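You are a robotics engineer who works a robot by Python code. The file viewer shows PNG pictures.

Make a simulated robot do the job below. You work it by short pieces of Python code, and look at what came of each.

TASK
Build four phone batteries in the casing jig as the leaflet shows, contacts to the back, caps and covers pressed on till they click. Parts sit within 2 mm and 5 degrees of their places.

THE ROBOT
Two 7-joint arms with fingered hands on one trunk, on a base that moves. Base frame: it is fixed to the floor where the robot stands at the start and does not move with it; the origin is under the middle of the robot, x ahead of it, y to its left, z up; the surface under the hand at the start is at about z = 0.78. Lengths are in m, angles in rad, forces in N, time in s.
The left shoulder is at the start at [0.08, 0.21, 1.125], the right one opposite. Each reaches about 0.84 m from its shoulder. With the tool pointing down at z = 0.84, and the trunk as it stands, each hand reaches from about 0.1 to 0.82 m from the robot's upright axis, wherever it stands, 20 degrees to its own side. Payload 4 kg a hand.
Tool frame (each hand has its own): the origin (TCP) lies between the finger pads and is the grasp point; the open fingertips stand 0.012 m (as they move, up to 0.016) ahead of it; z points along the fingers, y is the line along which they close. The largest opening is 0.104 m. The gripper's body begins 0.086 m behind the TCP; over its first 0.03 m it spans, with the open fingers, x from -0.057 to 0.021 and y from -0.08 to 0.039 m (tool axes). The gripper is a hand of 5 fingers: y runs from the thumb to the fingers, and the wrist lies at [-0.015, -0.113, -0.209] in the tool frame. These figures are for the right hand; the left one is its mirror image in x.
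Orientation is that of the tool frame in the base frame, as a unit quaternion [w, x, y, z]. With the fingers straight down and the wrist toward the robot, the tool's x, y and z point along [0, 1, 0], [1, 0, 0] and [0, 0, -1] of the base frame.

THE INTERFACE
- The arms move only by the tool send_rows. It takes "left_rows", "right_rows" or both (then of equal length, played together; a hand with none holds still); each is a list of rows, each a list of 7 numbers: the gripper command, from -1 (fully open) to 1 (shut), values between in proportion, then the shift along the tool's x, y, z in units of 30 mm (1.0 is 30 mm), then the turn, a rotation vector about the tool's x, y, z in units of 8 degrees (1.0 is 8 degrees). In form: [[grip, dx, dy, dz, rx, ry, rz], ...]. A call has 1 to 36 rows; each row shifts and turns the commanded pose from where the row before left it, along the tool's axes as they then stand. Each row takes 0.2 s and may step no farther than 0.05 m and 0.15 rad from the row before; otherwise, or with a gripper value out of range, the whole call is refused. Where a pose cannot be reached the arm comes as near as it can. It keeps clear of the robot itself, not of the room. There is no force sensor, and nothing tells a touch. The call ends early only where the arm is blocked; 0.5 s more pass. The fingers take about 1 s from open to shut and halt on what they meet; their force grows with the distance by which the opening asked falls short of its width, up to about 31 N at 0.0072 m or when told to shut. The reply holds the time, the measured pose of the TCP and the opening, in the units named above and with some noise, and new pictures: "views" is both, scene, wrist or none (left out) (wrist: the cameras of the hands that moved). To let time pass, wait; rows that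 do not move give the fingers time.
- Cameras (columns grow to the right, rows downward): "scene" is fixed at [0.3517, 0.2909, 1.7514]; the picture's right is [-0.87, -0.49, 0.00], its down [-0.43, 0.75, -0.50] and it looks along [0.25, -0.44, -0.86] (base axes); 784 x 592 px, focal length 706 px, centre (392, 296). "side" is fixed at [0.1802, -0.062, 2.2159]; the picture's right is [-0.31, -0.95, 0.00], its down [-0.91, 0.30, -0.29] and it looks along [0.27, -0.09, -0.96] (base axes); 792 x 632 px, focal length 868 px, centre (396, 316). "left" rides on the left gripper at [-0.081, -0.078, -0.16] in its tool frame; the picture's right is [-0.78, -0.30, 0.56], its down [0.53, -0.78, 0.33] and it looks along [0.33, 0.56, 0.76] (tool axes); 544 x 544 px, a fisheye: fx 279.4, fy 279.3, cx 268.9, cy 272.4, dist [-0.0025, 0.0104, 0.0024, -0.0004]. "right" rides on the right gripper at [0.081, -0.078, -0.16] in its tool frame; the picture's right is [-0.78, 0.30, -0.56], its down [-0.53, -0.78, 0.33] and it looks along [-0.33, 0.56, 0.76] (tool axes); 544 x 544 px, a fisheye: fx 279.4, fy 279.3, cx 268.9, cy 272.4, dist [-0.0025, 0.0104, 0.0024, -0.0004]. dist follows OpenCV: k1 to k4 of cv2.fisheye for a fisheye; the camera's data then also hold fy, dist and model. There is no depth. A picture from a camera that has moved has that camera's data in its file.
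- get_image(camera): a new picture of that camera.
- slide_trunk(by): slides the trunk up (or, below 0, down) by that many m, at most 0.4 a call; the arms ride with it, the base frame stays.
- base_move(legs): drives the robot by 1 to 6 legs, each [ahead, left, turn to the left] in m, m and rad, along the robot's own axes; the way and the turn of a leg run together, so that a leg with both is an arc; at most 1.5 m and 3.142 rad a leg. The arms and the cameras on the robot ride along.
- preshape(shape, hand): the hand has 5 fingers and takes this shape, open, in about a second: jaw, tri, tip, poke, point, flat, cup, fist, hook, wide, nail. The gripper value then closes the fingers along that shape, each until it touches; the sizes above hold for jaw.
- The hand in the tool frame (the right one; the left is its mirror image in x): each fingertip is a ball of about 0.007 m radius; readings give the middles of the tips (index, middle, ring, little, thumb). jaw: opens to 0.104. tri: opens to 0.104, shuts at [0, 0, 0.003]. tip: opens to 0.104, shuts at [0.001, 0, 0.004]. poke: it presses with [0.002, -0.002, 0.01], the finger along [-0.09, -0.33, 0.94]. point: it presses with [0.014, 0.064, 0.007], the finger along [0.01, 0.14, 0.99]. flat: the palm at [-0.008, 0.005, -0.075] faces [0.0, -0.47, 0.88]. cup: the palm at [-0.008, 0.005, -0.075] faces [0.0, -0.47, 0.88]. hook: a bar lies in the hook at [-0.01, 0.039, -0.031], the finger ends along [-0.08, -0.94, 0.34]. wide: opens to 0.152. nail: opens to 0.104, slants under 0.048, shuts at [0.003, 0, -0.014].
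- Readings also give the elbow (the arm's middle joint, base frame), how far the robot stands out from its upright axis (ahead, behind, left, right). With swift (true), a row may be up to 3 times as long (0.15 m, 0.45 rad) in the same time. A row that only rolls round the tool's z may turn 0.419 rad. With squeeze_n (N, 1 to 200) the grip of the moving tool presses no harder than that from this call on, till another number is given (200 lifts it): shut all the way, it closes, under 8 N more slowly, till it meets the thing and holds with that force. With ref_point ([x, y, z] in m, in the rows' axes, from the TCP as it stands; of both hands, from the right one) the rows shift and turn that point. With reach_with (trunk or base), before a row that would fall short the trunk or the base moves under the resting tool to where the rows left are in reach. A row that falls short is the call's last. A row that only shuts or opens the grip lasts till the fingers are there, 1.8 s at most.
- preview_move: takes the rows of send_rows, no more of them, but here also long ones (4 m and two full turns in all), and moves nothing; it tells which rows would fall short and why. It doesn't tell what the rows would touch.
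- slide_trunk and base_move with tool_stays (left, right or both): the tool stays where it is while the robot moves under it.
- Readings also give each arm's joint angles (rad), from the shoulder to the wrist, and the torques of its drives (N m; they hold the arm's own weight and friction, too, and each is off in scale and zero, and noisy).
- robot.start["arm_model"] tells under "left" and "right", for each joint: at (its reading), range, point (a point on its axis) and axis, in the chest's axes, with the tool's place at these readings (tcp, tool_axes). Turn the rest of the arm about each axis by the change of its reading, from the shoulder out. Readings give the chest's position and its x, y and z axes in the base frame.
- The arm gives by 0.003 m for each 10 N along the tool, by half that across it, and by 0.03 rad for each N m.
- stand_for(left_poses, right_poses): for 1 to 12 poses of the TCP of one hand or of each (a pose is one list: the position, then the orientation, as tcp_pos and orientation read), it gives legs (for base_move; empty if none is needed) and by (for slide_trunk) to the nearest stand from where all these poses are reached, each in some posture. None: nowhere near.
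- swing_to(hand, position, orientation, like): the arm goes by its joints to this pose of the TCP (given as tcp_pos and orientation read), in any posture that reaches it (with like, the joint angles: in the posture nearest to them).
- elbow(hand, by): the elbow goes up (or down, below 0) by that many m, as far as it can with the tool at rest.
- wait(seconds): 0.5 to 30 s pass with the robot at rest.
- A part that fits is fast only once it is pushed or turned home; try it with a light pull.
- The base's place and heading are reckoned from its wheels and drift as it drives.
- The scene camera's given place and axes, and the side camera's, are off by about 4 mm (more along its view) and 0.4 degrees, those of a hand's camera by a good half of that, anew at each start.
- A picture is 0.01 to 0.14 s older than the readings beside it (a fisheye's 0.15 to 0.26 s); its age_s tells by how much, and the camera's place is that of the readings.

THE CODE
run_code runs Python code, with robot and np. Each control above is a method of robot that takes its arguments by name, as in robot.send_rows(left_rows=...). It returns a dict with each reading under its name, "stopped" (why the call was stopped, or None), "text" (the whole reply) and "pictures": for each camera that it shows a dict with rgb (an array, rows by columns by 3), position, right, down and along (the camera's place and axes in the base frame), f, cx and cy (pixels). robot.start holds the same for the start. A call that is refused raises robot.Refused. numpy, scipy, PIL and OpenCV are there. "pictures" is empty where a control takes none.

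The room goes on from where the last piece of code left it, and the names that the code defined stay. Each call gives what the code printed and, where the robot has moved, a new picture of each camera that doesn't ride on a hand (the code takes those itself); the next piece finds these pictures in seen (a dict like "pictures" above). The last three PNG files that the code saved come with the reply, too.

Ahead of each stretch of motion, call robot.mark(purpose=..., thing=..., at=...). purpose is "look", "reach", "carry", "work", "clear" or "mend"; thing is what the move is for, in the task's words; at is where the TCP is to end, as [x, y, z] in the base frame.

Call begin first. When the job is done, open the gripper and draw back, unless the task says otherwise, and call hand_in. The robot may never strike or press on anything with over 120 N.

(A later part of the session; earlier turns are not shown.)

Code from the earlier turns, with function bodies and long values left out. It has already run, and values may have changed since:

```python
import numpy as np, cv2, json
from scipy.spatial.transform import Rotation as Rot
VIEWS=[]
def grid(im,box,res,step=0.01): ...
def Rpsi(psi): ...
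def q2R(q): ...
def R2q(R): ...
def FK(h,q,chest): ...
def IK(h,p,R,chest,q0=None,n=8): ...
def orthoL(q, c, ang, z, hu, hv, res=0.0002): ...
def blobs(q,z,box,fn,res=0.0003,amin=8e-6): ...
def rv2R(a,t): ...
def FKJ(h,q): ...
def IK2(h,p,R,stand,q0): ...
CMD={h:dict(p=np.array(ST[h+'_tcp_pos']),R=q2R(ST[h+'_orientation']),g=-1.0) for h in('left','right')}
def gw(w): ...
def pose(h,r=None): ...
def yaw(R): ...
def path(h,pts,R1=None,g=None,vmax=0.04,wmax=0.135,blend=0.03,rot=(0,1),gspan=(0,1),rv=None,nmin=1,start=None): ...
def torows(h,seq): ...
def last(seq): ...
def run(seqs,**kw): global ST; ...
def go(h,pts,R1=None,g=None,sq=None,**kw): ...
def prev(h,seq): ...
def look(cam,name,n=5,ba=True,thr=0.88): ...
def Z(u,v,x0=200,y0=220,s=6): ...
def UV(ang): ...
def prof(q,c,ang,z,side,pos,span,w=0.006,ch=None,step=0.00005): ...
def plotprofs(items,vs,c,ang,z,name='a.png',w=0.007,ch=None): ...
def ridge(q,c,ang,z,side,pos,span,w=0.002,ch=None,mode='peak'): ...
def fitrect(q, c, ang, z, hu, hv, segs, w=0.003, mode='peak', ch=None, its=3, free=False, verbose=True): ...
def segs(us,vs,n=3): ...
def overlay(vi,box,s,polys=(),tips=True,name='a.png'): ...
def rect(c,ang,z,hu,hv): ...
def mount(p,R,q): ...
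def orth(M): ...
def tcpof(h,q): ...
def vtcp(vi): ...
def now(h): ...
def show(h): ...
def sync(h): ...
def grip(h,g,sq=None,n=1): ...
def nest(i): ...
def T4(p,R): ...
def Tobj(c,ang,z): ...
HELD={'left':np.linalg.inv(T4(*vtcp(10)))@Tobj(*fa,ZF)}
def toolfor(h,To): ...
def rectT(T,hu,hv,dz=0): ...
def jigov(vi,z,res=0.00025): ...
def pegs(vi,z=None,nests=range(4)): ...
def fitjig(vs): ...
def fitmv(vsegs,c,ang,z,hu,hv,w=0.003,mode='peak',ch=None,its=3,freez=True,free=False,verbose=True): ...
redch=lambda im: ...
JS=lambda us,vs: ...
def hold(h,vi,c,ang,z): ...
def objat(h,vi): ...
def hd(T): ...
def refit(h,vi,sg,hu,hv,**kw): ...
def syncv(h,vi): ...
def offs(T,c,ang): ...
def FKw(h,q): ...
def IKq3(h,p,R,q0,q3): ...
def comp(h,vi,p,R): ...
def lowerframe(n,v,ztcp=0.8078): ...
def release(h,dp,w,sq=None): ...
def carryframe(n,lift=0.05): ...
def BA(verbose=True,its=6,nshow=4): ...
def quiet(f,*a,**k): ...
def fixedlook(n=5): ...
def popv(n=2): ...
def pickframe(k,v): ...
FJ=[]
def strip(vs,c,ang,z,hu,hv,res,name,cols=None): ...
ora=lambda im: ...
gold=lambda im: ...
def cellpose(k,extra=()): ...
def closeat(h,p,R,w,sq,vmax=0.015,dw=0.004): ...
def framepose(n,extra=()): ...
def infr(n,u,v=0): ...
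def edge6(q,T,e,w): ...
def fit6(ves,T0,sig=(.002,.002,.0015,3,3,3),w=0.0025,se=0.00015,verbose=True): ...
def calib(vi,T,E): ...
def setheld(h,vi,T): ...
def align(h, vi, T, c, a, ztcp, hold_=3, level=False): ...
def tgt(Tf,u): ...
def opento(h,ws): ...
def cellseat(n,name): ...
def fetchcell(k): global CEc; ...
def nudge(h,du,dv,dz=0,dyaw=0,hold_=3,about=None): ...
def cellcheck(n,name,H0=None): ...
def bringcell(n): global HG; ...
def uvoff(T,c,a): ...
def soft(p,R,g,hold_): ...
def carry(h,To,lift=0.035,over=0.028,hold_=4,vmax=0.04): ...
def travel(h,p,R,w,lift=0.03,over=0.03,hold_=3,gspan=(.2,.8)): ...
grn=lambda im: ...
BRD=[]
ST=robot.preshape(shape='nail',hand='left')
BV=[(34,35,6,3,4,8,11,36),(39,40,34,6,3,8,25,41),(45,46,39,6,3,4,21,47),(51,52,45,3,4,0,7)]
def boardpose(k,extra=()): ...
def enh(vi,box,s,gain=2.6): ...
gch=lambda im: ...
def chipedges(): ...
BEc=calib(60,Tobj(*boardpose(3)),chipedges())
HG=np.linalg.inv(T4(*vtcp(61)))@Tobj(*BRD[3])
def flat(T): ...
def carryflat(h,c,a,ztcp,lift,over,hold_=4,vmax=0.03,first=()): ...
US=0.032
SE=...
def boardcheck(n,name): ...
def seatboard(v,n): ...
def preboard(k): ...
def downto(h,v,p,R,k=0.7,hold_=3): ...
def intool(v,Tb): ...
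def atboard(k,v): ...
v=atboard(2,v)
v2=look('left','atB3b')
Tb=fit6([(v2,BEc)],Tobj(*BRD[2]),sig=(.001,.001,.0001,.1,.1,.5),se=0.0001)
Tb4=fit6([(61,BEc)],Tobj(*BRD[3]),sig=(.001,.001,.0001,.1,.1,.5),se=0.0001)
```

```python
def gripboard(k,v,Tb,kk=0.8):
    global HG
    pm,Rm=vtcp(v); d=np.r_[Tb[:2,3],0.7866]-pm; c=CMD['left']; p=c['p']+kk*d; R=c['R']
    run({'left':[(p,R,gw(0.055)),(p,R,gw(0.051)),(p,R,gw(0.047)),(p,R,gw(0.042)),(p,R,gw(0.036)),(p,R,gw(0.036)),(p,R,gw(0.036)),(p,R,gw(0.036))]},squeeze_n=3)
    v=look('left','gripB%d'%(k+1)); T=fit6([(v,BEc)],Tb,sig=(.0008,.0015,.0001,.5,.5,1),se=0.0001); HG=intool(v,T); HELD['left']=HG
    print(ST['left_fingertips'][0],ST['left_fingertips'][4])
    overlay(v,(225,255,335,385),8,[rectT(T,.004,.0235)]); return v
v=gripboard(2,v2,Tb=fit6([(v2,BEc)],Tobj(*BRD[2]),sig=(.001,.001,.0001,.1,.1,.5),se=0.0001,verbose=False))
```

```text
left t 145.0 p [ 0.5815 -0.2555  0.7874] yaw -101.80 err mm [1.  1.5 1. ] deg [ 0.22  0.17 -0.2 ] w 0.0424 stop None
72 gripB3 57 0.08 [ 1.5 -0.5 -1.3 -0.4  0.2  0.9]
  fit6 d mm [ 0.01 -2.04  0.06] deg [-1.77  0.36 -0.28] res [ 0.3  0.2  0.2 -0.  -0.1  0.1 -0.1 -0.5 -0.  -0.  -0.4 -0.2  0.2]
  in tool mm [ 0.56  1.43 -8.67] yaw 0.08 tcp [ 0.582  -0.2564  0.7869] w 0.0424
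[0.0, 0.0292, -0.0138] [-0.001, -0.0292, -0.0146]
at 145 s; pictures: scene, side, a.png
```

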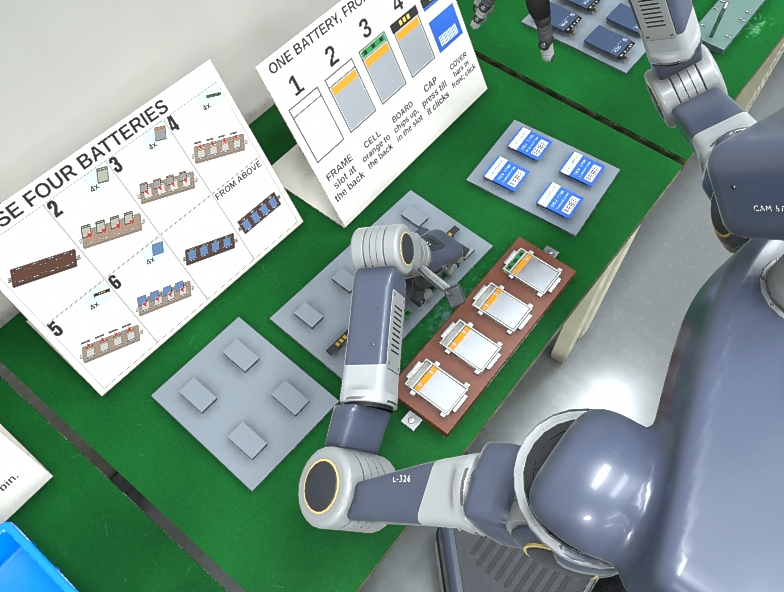

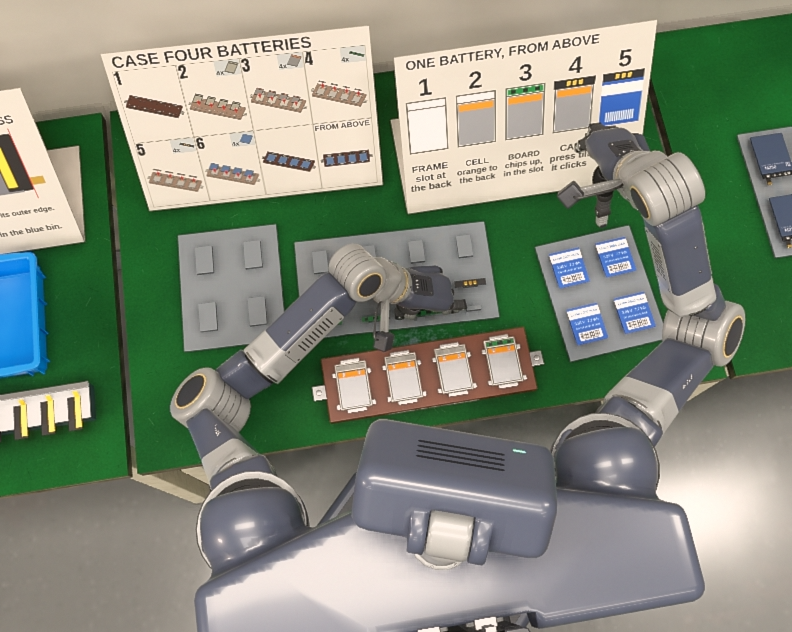

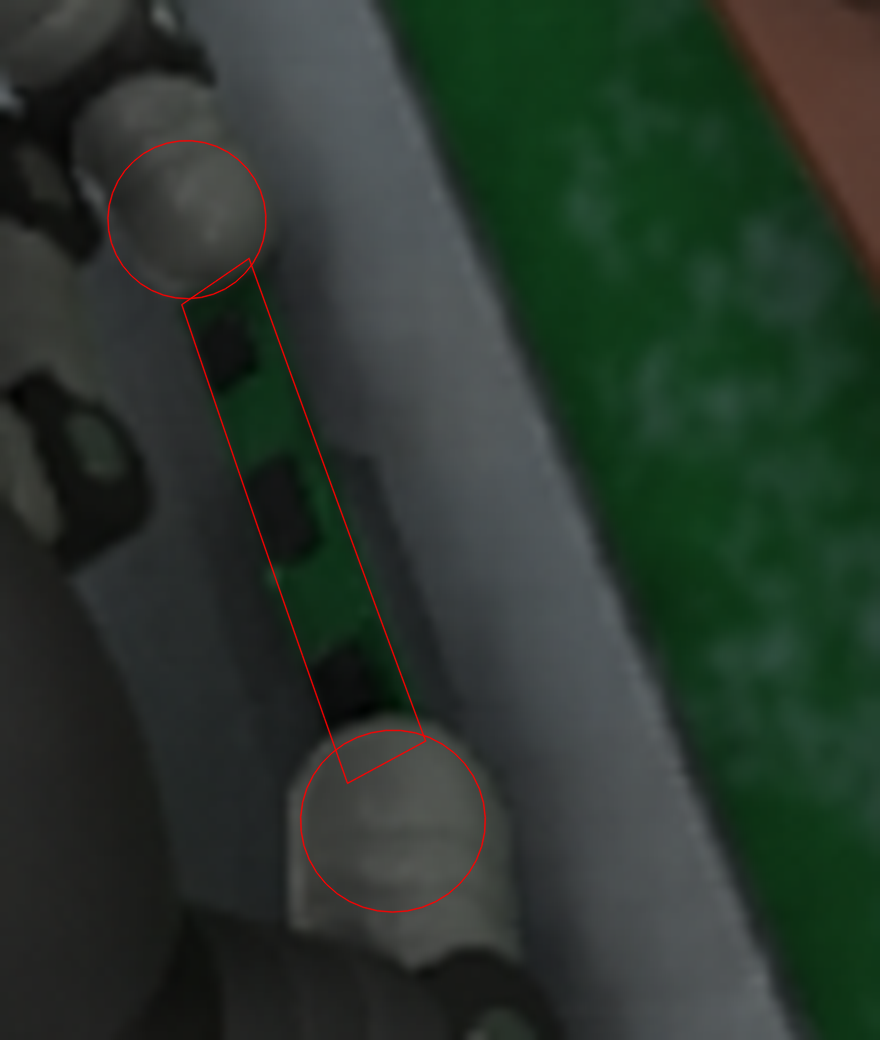

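```python
def refframe(n,vs):
    Tf=fit6([(i,SE) for i in vs],Tobj(*FJ[n]),sig=(.001,.001,.00005,.01,.01,.5)); FJ[n]=(Tf[:2,3].copy(),hd(Tf),FJ[n][2]); print(n,FJ[n])
def carryboard(k,vs):
    refframe(k,vs); c,a,z=infr(k,US)
    robot.mark(purpose='carry',thing='board %d'%(k+1),at=[float(c[0]),float(c[1]),0.798])
    carryflat('left',c,a,0.8010,0.032,0.02,first=(0.001,0.0025,0.0045))
    return boardcheck(k,'hovB%d'%(k+1))
HG=T4(HG[:3,3],Rot.from_rotvec([0,0,0]).as_matrix()@HG[:3,:3])
v,T,Tf=carryboard(2,(65,67,68,69,72))
```

```text
fit6 d mm [-0.09 -0.27 -0.19] deg [-0.   -0.    0.25] res [-0.2 -0.2 -0.2 -0.3 -0.3 -0.1 -0.2 -0.2 -0.2 -0.1 -0.2 -0.  -0.  -0.  -0.2 -0.2 -0.1  0.  -0.  -0.1  0.  -0.1 -0.  -0.1 -0.  -0.2 -0.2 -0.1  0.   0.  -0.   0.  -0.   0.   0.   0.   0.3  0.3  0.2
  0.3  0.2  0.2  0.3  0.3 -0.  -0.1 -0.1  0.1  0.1  0.1  0.1  0.1  0.   0.3  0.2]
2 (array([ 0.47394078, -0.26389019]), np.float64(-8.508534912578234), np.float64(0.8021110409831119))
left t 148.1 p [ 0.5069 -0.2661  0.7991] yaw -98.87 err mm [ 1.6  1.  -1.9] deg [ 0.2   0.22 -0.28] w 0.0424 stop None
73 hovB3 51 0.08 [ 0.6 -1.  -0.6 -1.1  0.1 -0.1]
  fit6 d mm [-0.11  0.14  0.3 ] deg [-1.65  0.25 -0.4 ] res [ 0.1  0.   0.5 -0.3 -0.   0.1  0.1 -0.1 -0.3 -0.2 -0.5  0.1  0. ]
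  fit6 d mm [-0.1   0.53 -0.03] deg [ 0.    0.   -0.05] res [-0.1 -0.1 -0.1 -0.1 -0.1 -0.1  0.1  0.1  0.1  0.3  0.2]
  off u,v mm 2.35 0.54 deg -0.62 z 0.8089 tilt [1.11 3.25]
  tcp [ 0.5077 -0.2666  0.7999] rim 0.8021 w 0.0424
at 148 s; pictures: scene, side, a.png, b.png
```

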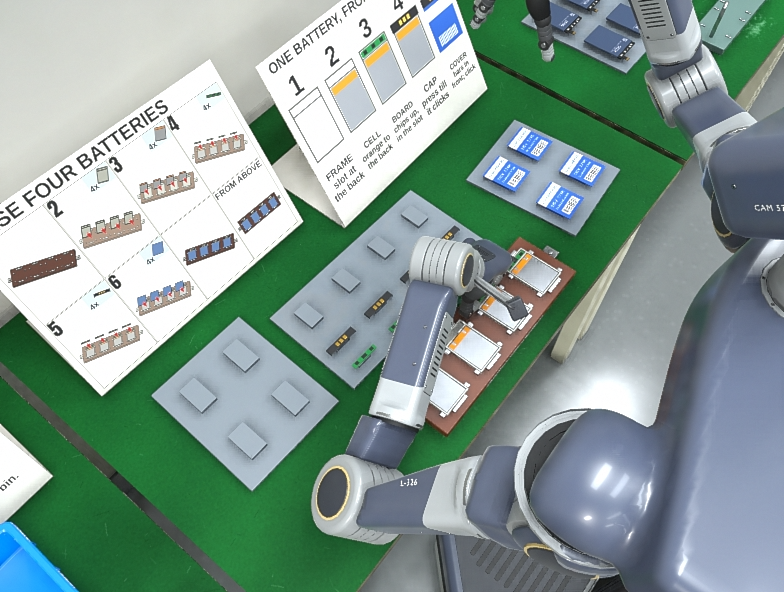

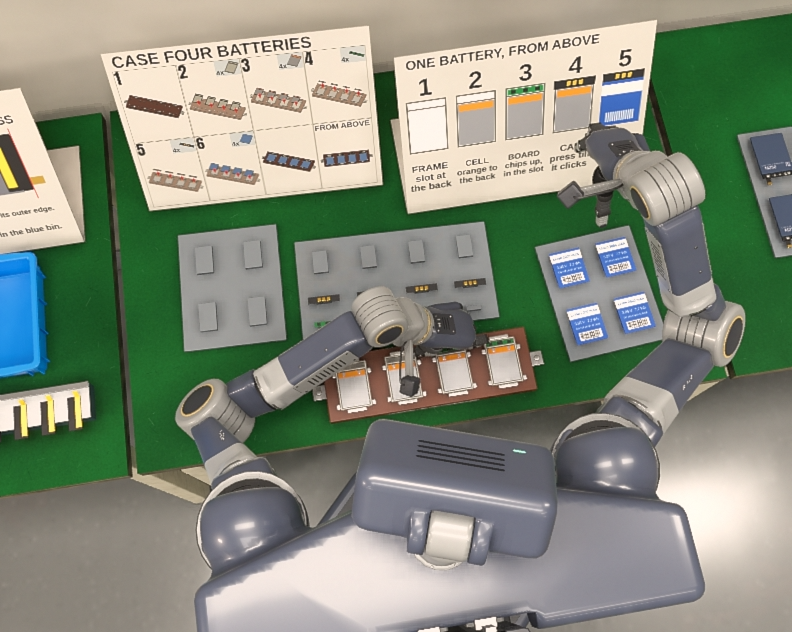

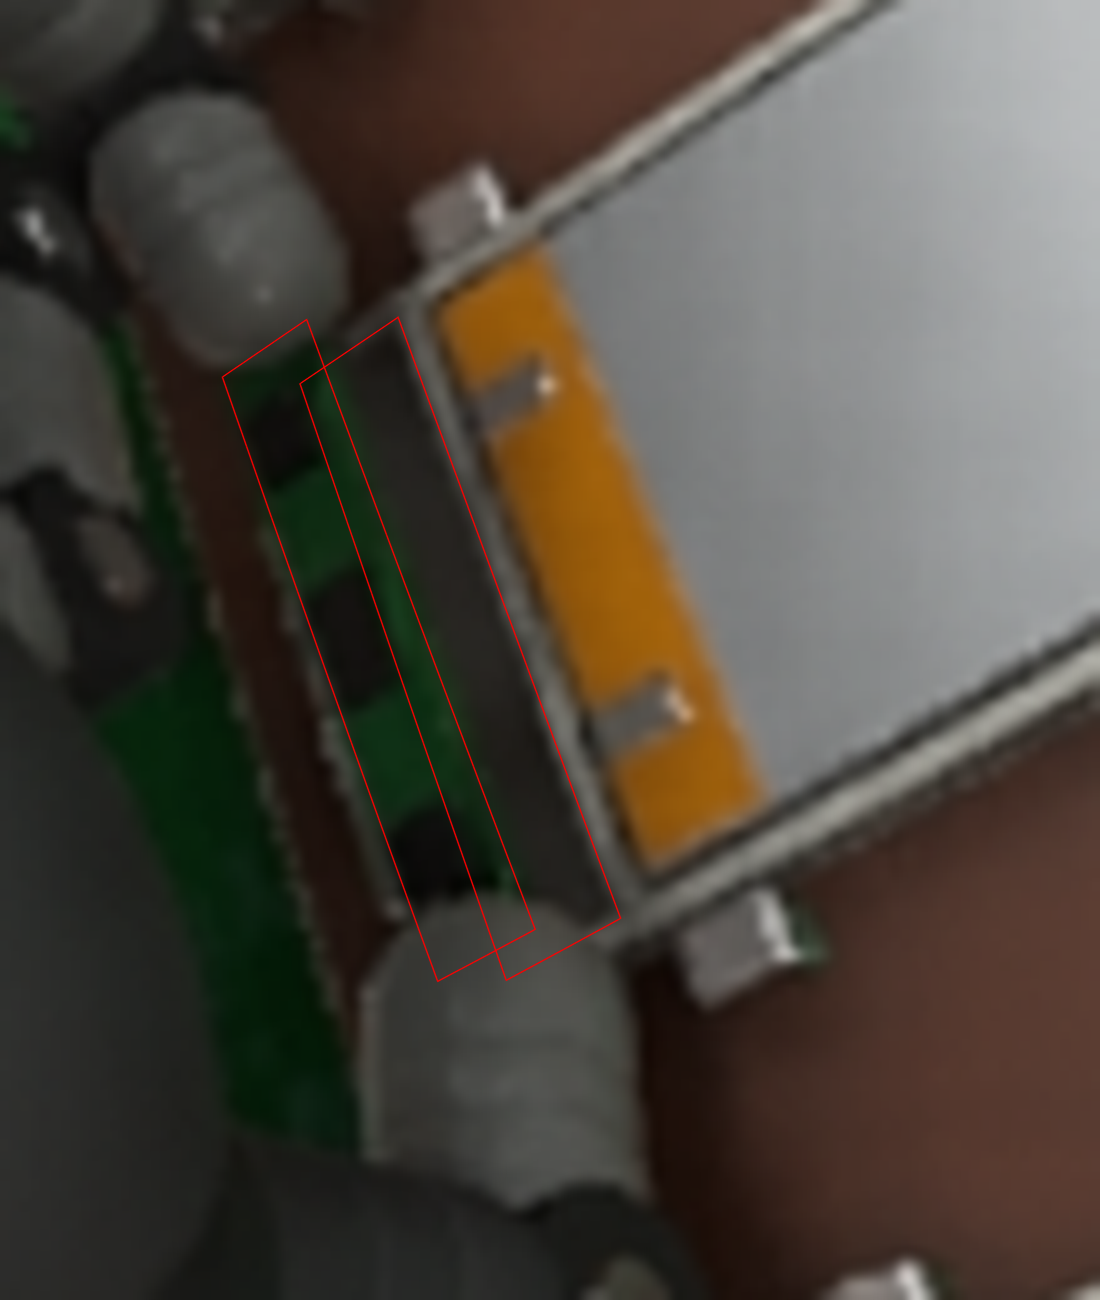

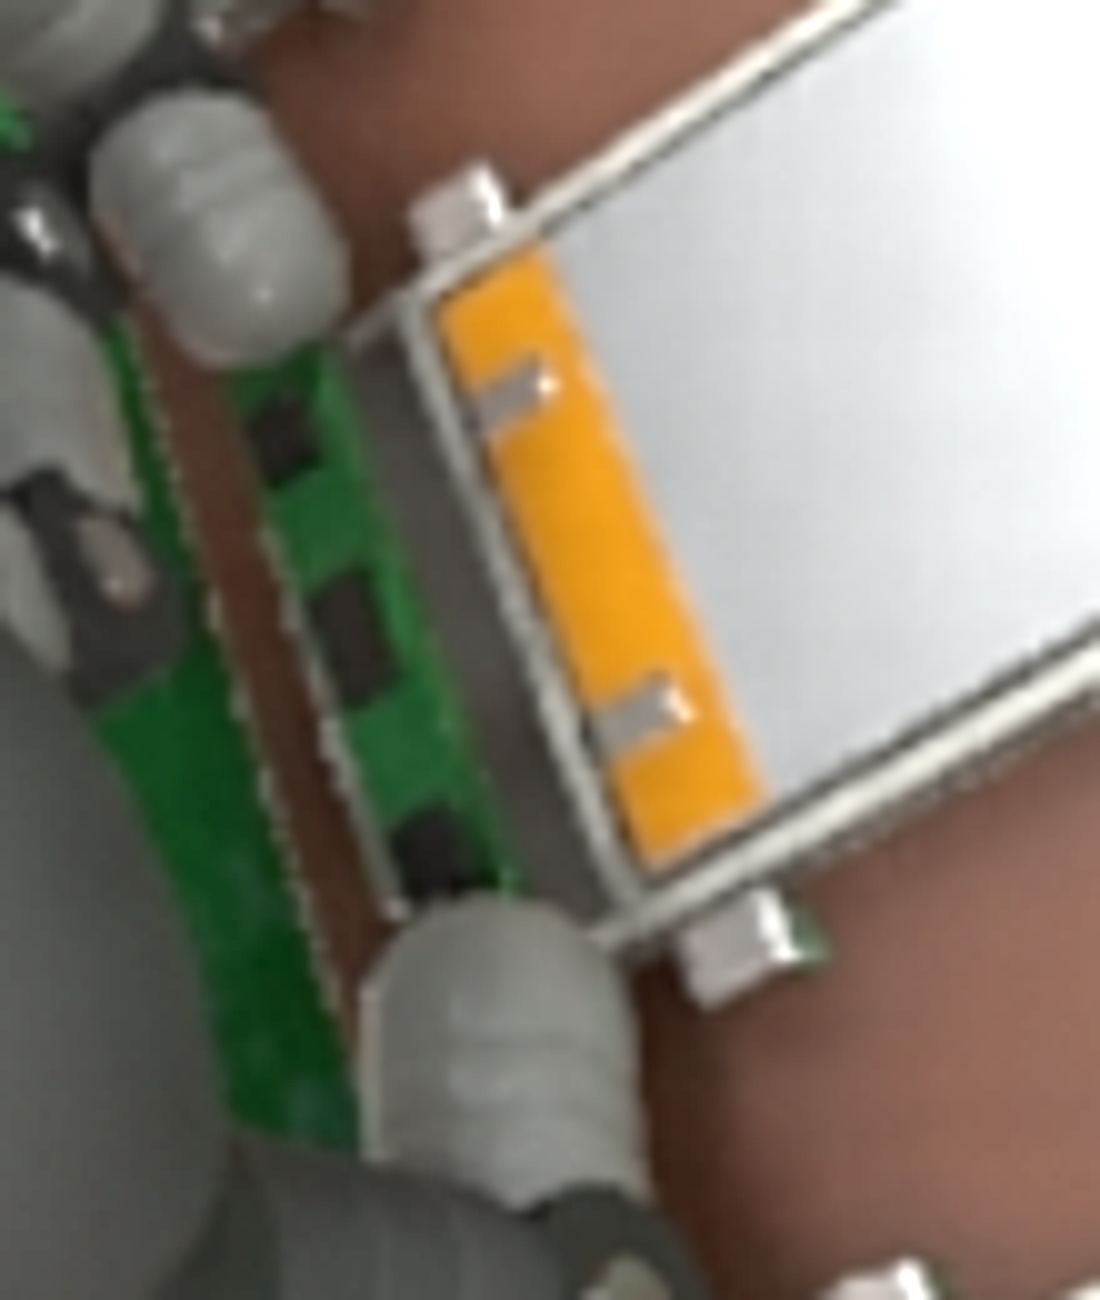

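```python
c_,a_=tgt(Tf,US)
align('left',v,T,c_,a_-0.2,0.7972,hold_=4)
v,T,Tf=boardcheck(2,'lowB3')
```

```text
left t 149.4 p [ 0.5024 -0.2659  0.799 ] yaw -98.52 err mm [-0.5  1.4  0.7] deg [-0.18  0.09 -0.35] w 0.0424 stop None
74 lowB3 50 0.11 [-2.  -1.  -1.3 -0.3  0.7  0.7]
  fit6 d mm [-0.18 -0.03 -0.07] deg [-1.49  4.74 -0.77] res [ 0.1  0.   0.  -0.3  0.1  0.1  0.1 -0.2 -0.5  0.1 -0.3 -0.1  0.4]
  fit6 d mm [-0.16  0.57 -0.02] deg [ 0.    0.   -0.08] res [-0.  -0.3 -0.5 -0.  -0.  -0.   0.1 -0.  -0.   0.3  0.2]
  off u,v mm -1.84 0.58 deg -0.71 z 0.807 tilt [5.33 2.71]
  tcp [ 0.5036 -0.2657  0.7984] rim 0.8021 w 0.0424
at 149 s; pictures: scene, side, a.png, b.png
```

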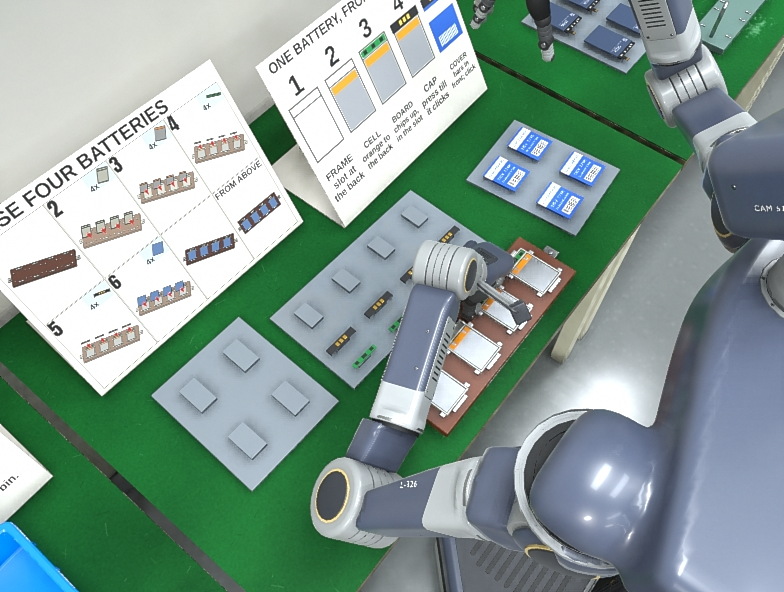

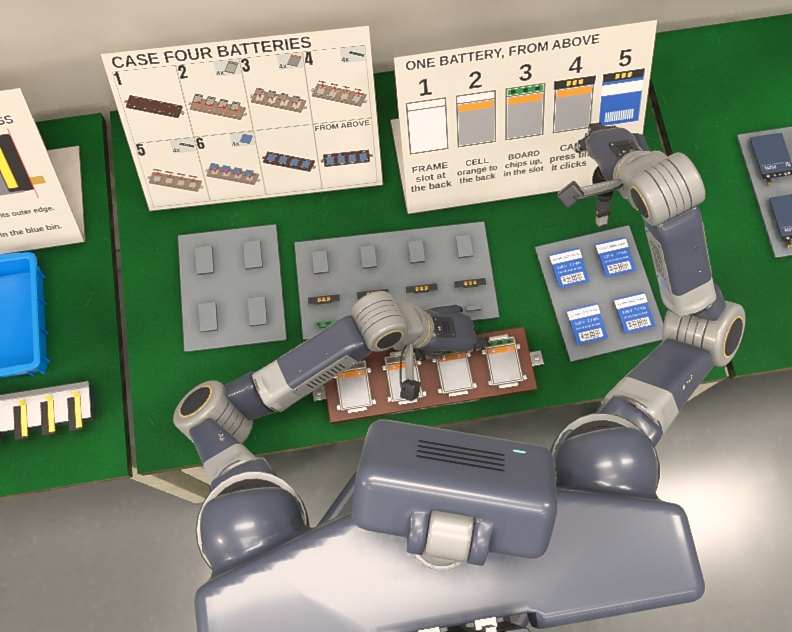

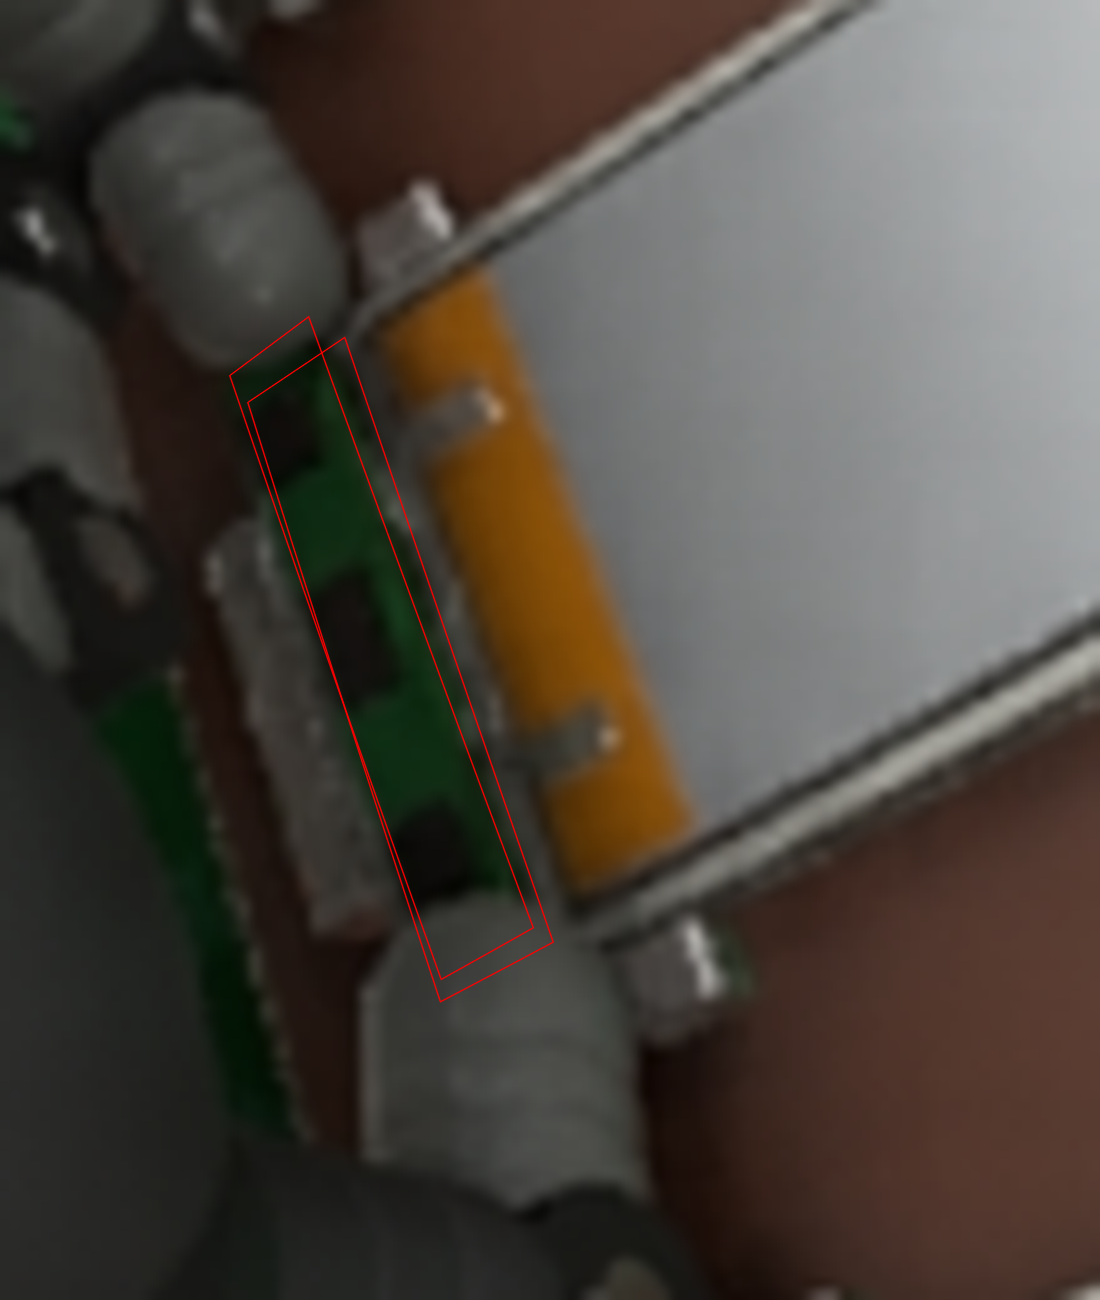

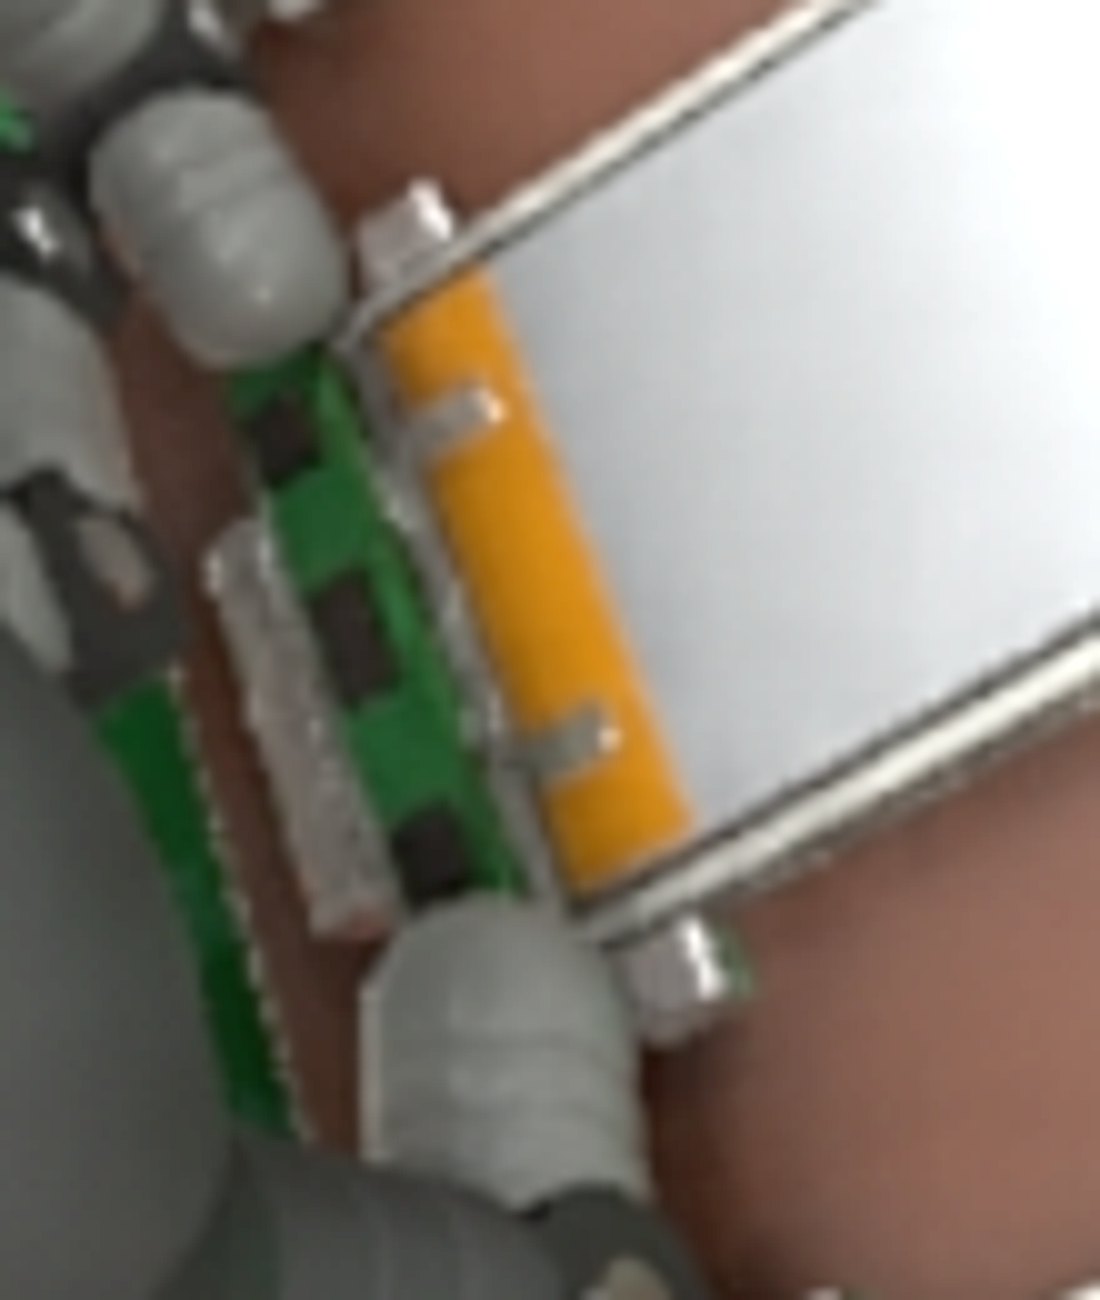

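```python
v,T,Tf=boardcheck(2,'lowB3b'); print(CMD['left']['p'])
```

```text
75 lowB3b 48 0.1 [-1.8 -1.  -1.4 -0.3  0.8  0.7]
  fit6 d mm [-0.13  0.   -0.01] deg [-1.5   3.67 -0.55] res [ 0.1  0.   0.1 -0.3  0.1  0.1  0.1 -0.2 -0.6  0.  -0.4 -0.   0.1]
  fit6 d mm [-0.21  0.6  -0.02] deg [ 0.    0.   -0.07] res [-0.  -0.2 -0.5 -0.  -0.1  0.   0.1 -0.   0.   0.4  0.3]
  off u,v mm -1.75 0.58 deg -0.45 z 0.807 tilt [4.28 2.9 ]
  tcp [ 0.5036 -0.2657  0.7983] rim 0.8021 w 0.0424
[ 0.50287859 -0.26730254  0.79830262]
at 149 s; pictures: a.png, b.png
```

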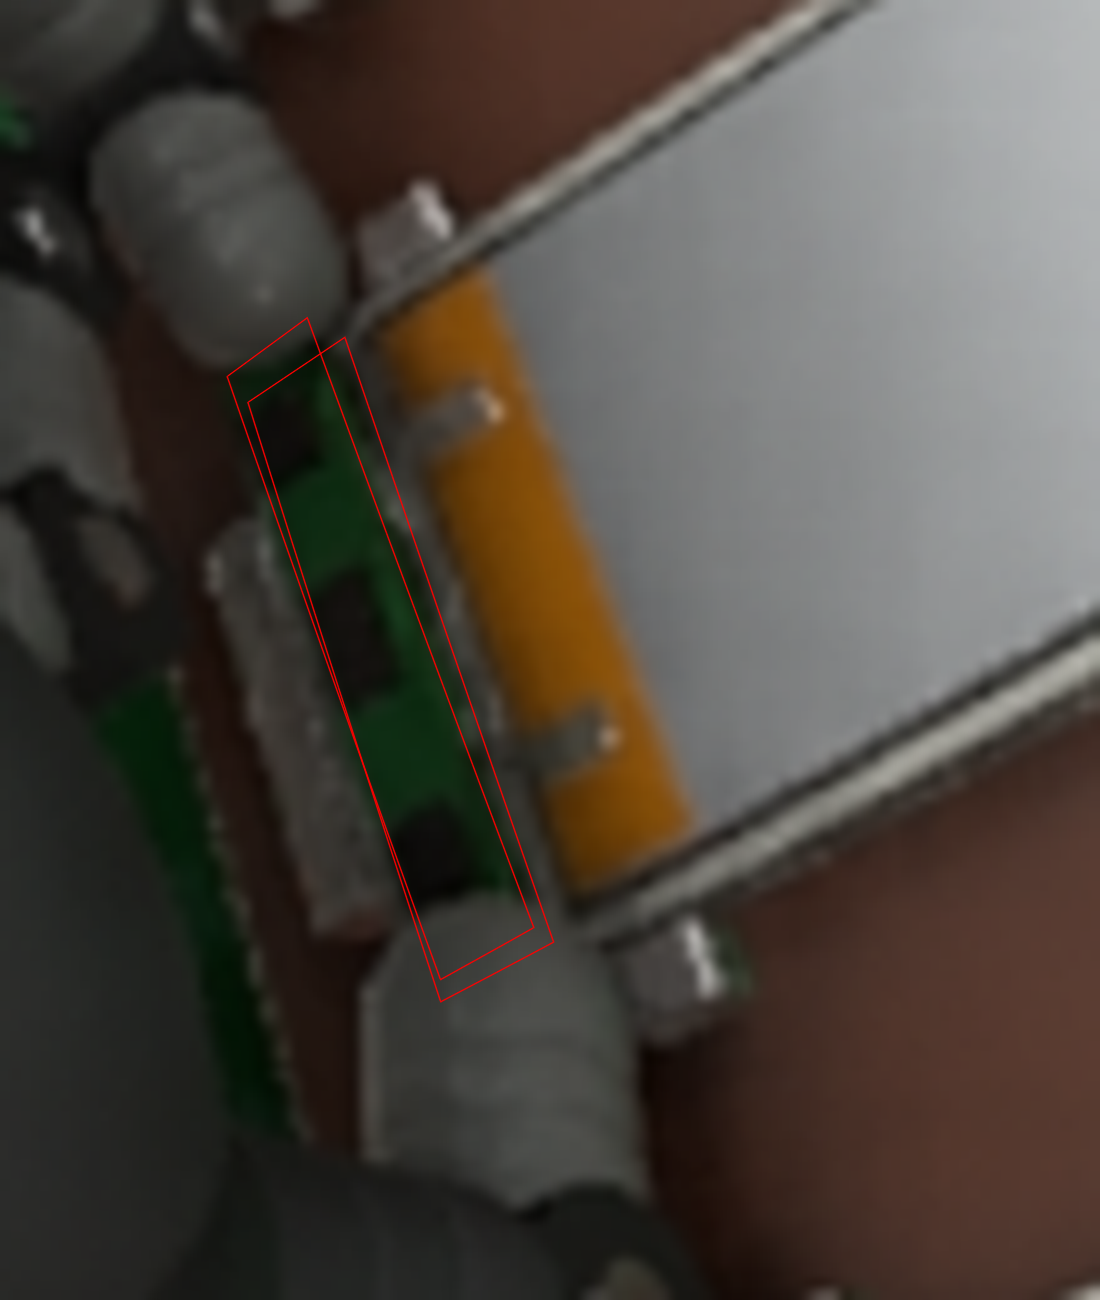

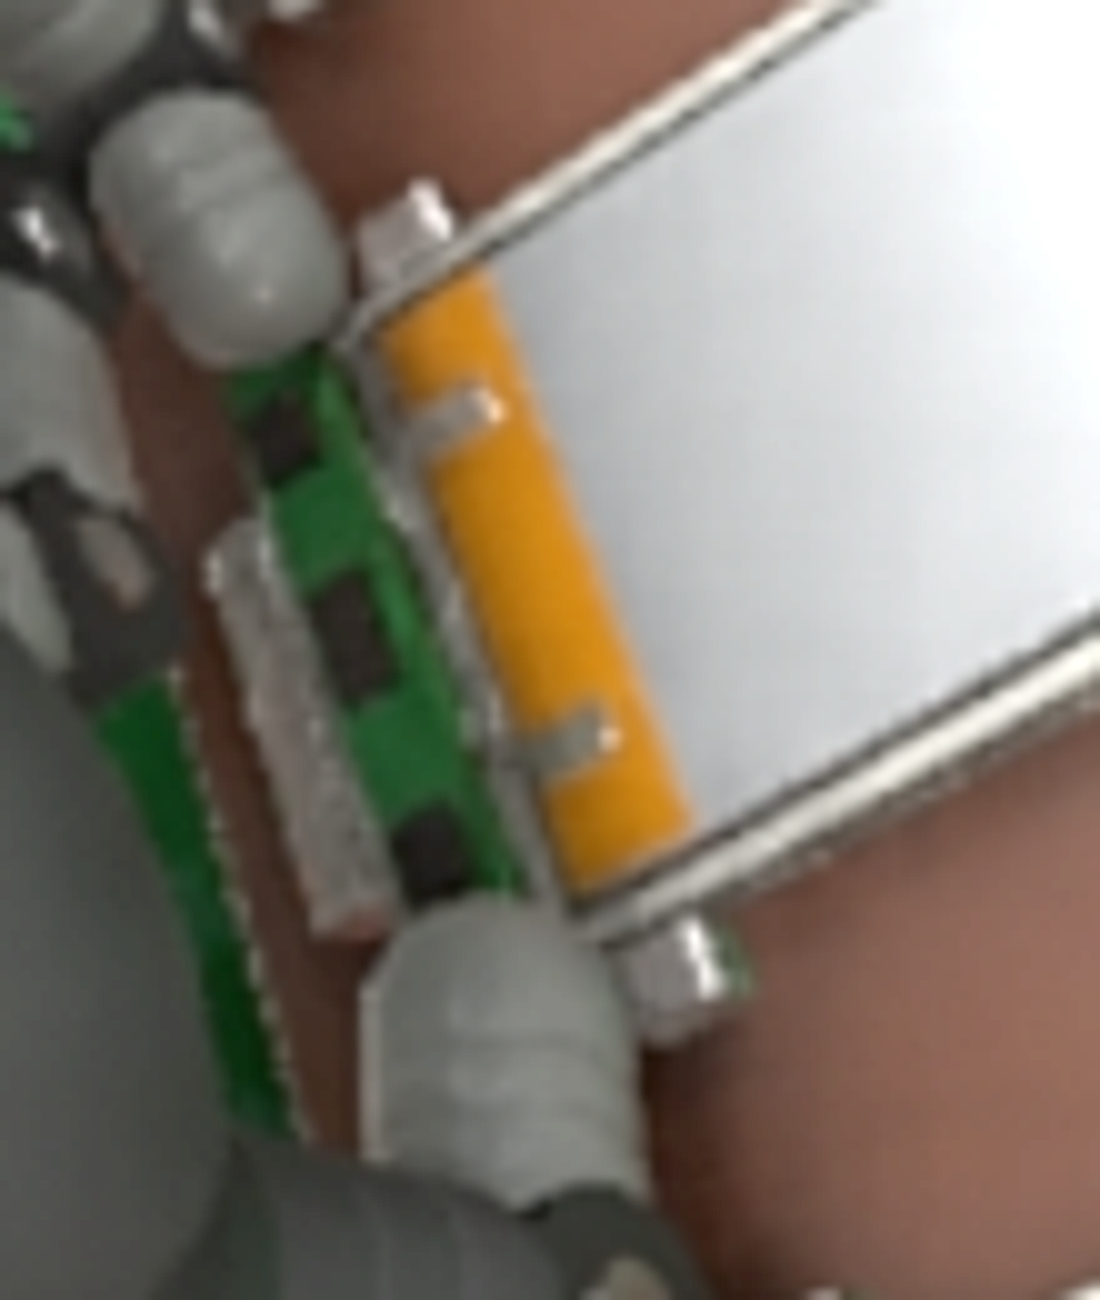

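```python
nudge('left',0.0020,-0.0003,-0.0012,0.3,hold_=6)
v,T,Tf=boardcheck(2,'lowB3c'); print(CMD['left']['p'])
```

```text
left t 150.7 p [ 0.5055 -0.2677  0.7968] yaw -97.80 err mm [ 0.7  0.2 -0.3] deg [-0.12  0.07  0.07] w 0.0424 stop None
76 lowB3c 50 0.08 [0.7 0.4 0.7 0.  0.6 0.1]
  fit6 d mm [-0.08 -0.04 -0.18] deg [-1.39  2.07 -0.19] res [ 0.1 -0.  -0.2 -0.2 -0.   0.2  0.1 -0.  -0.6  0.   0.  -0.   0.1]
  fit6 d mm [-0.04  0.39 -0.02] deg [ 0.   0.  -0.1] res [-0.1 -0.1 -0.  -0.1 -0.1 -0.1  0.1  0.1  0.1  0.2  0.1]
  off u,v mm 0.49 -0.55 deg 0.54 z 0.805 tilt [2.69 3.03]
  tcp [ 0.5058 -0.2674  0.7965] rim 0.8021 w 0.0424
[ 0.50480547 -0.26791667  0.79710262]
at 151 s; pictures: scene, side, a.png, b.png
```

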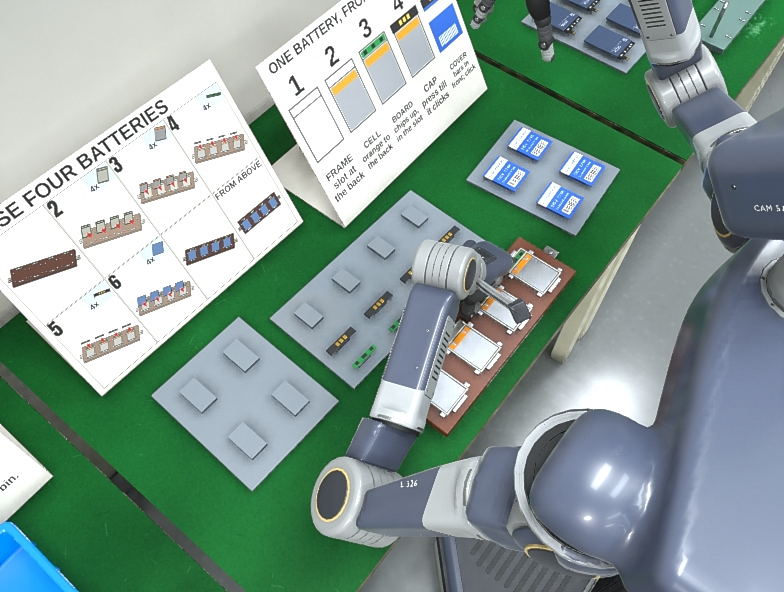

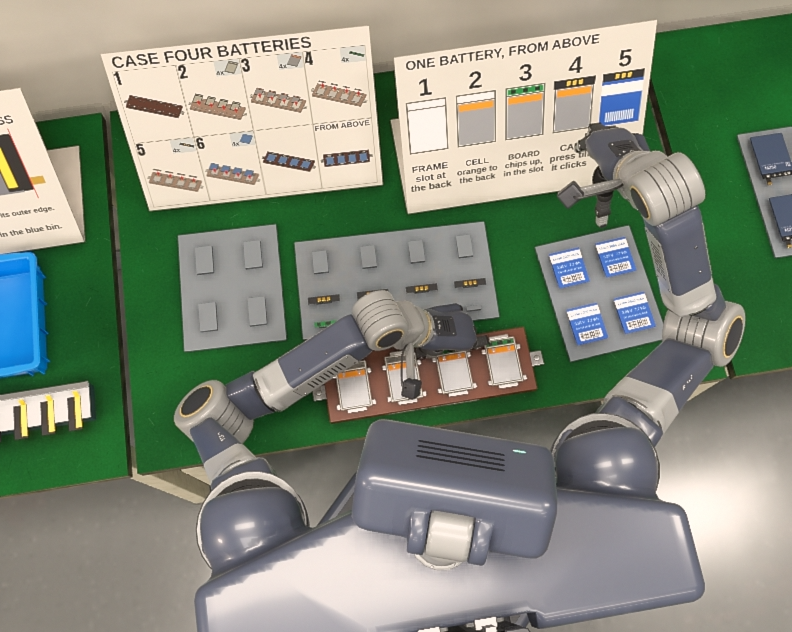

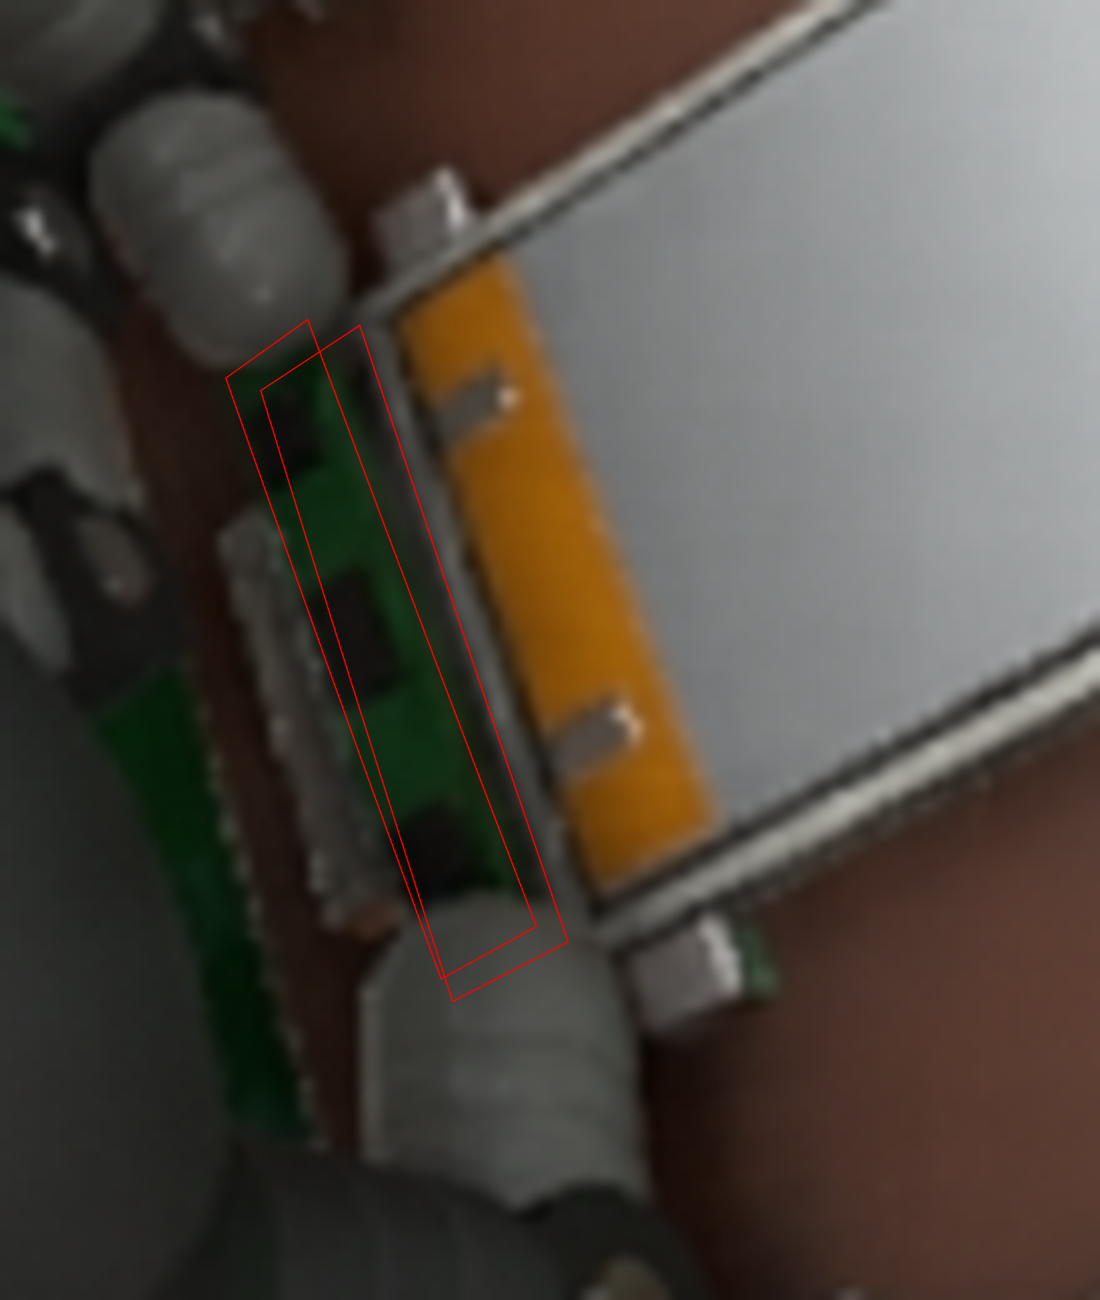

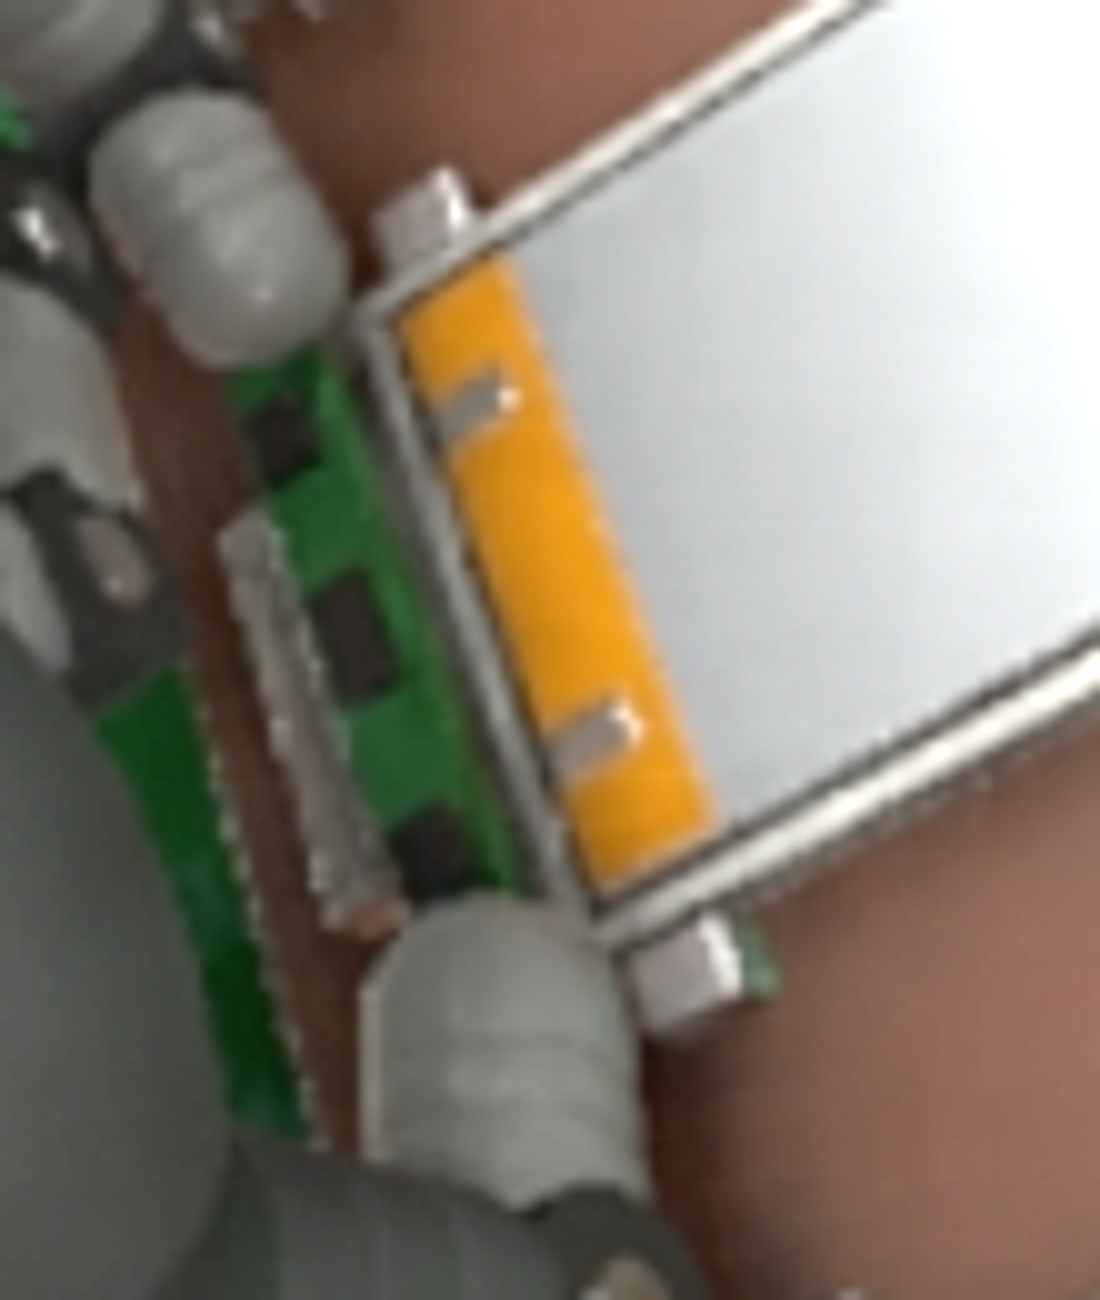

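```python
nudge('left',-0.0002,0.0006,0,-0.2,hold_=4)
v,T,Tf=boardcheck(2,'lowB3d'); print(CMD['left']['p'])
```

```text
left t 151.6 p [ 0.5055 -0.2677  0.7968] yaw -97.79 err mm [ 0.8 -0.4 -0.3] deg [-0.12  0.07  0.28] w 0.0424 stop None
77 lowB3d 50 0.08 [ 0.7  0.5  0.7 -0.   0.6  0. ]
  fit6 d mm [-0.17  0.1   0.04] deg [-1.25  0.63 -0.79] res [ 0.1  0.   0.  -0.3  0.1  0.2  0.  -0.2 -0.2  0.1 -0.2 -0.1  0.2]
  fit6 d mm [-0.07  0.41 -0.02] deg [ 0.    0.   -0.06] res [-0.  -0.1 -0.1 -0.1 -0.1 -0.1  0.1  0.1 -0.   0.2  0.1]
  off u,v mm 0.46 -0.39 deg -0.03 z 0.8053 tilt [1.24 3.08]
  tcp [ 0.5058 -0.2673  0.7966] rim 0.8021 w 0.0424
[ 0.5047034  -0.26729251  0.79710262]
at 152 s; pictures: scene, side, a.png, b.png
```

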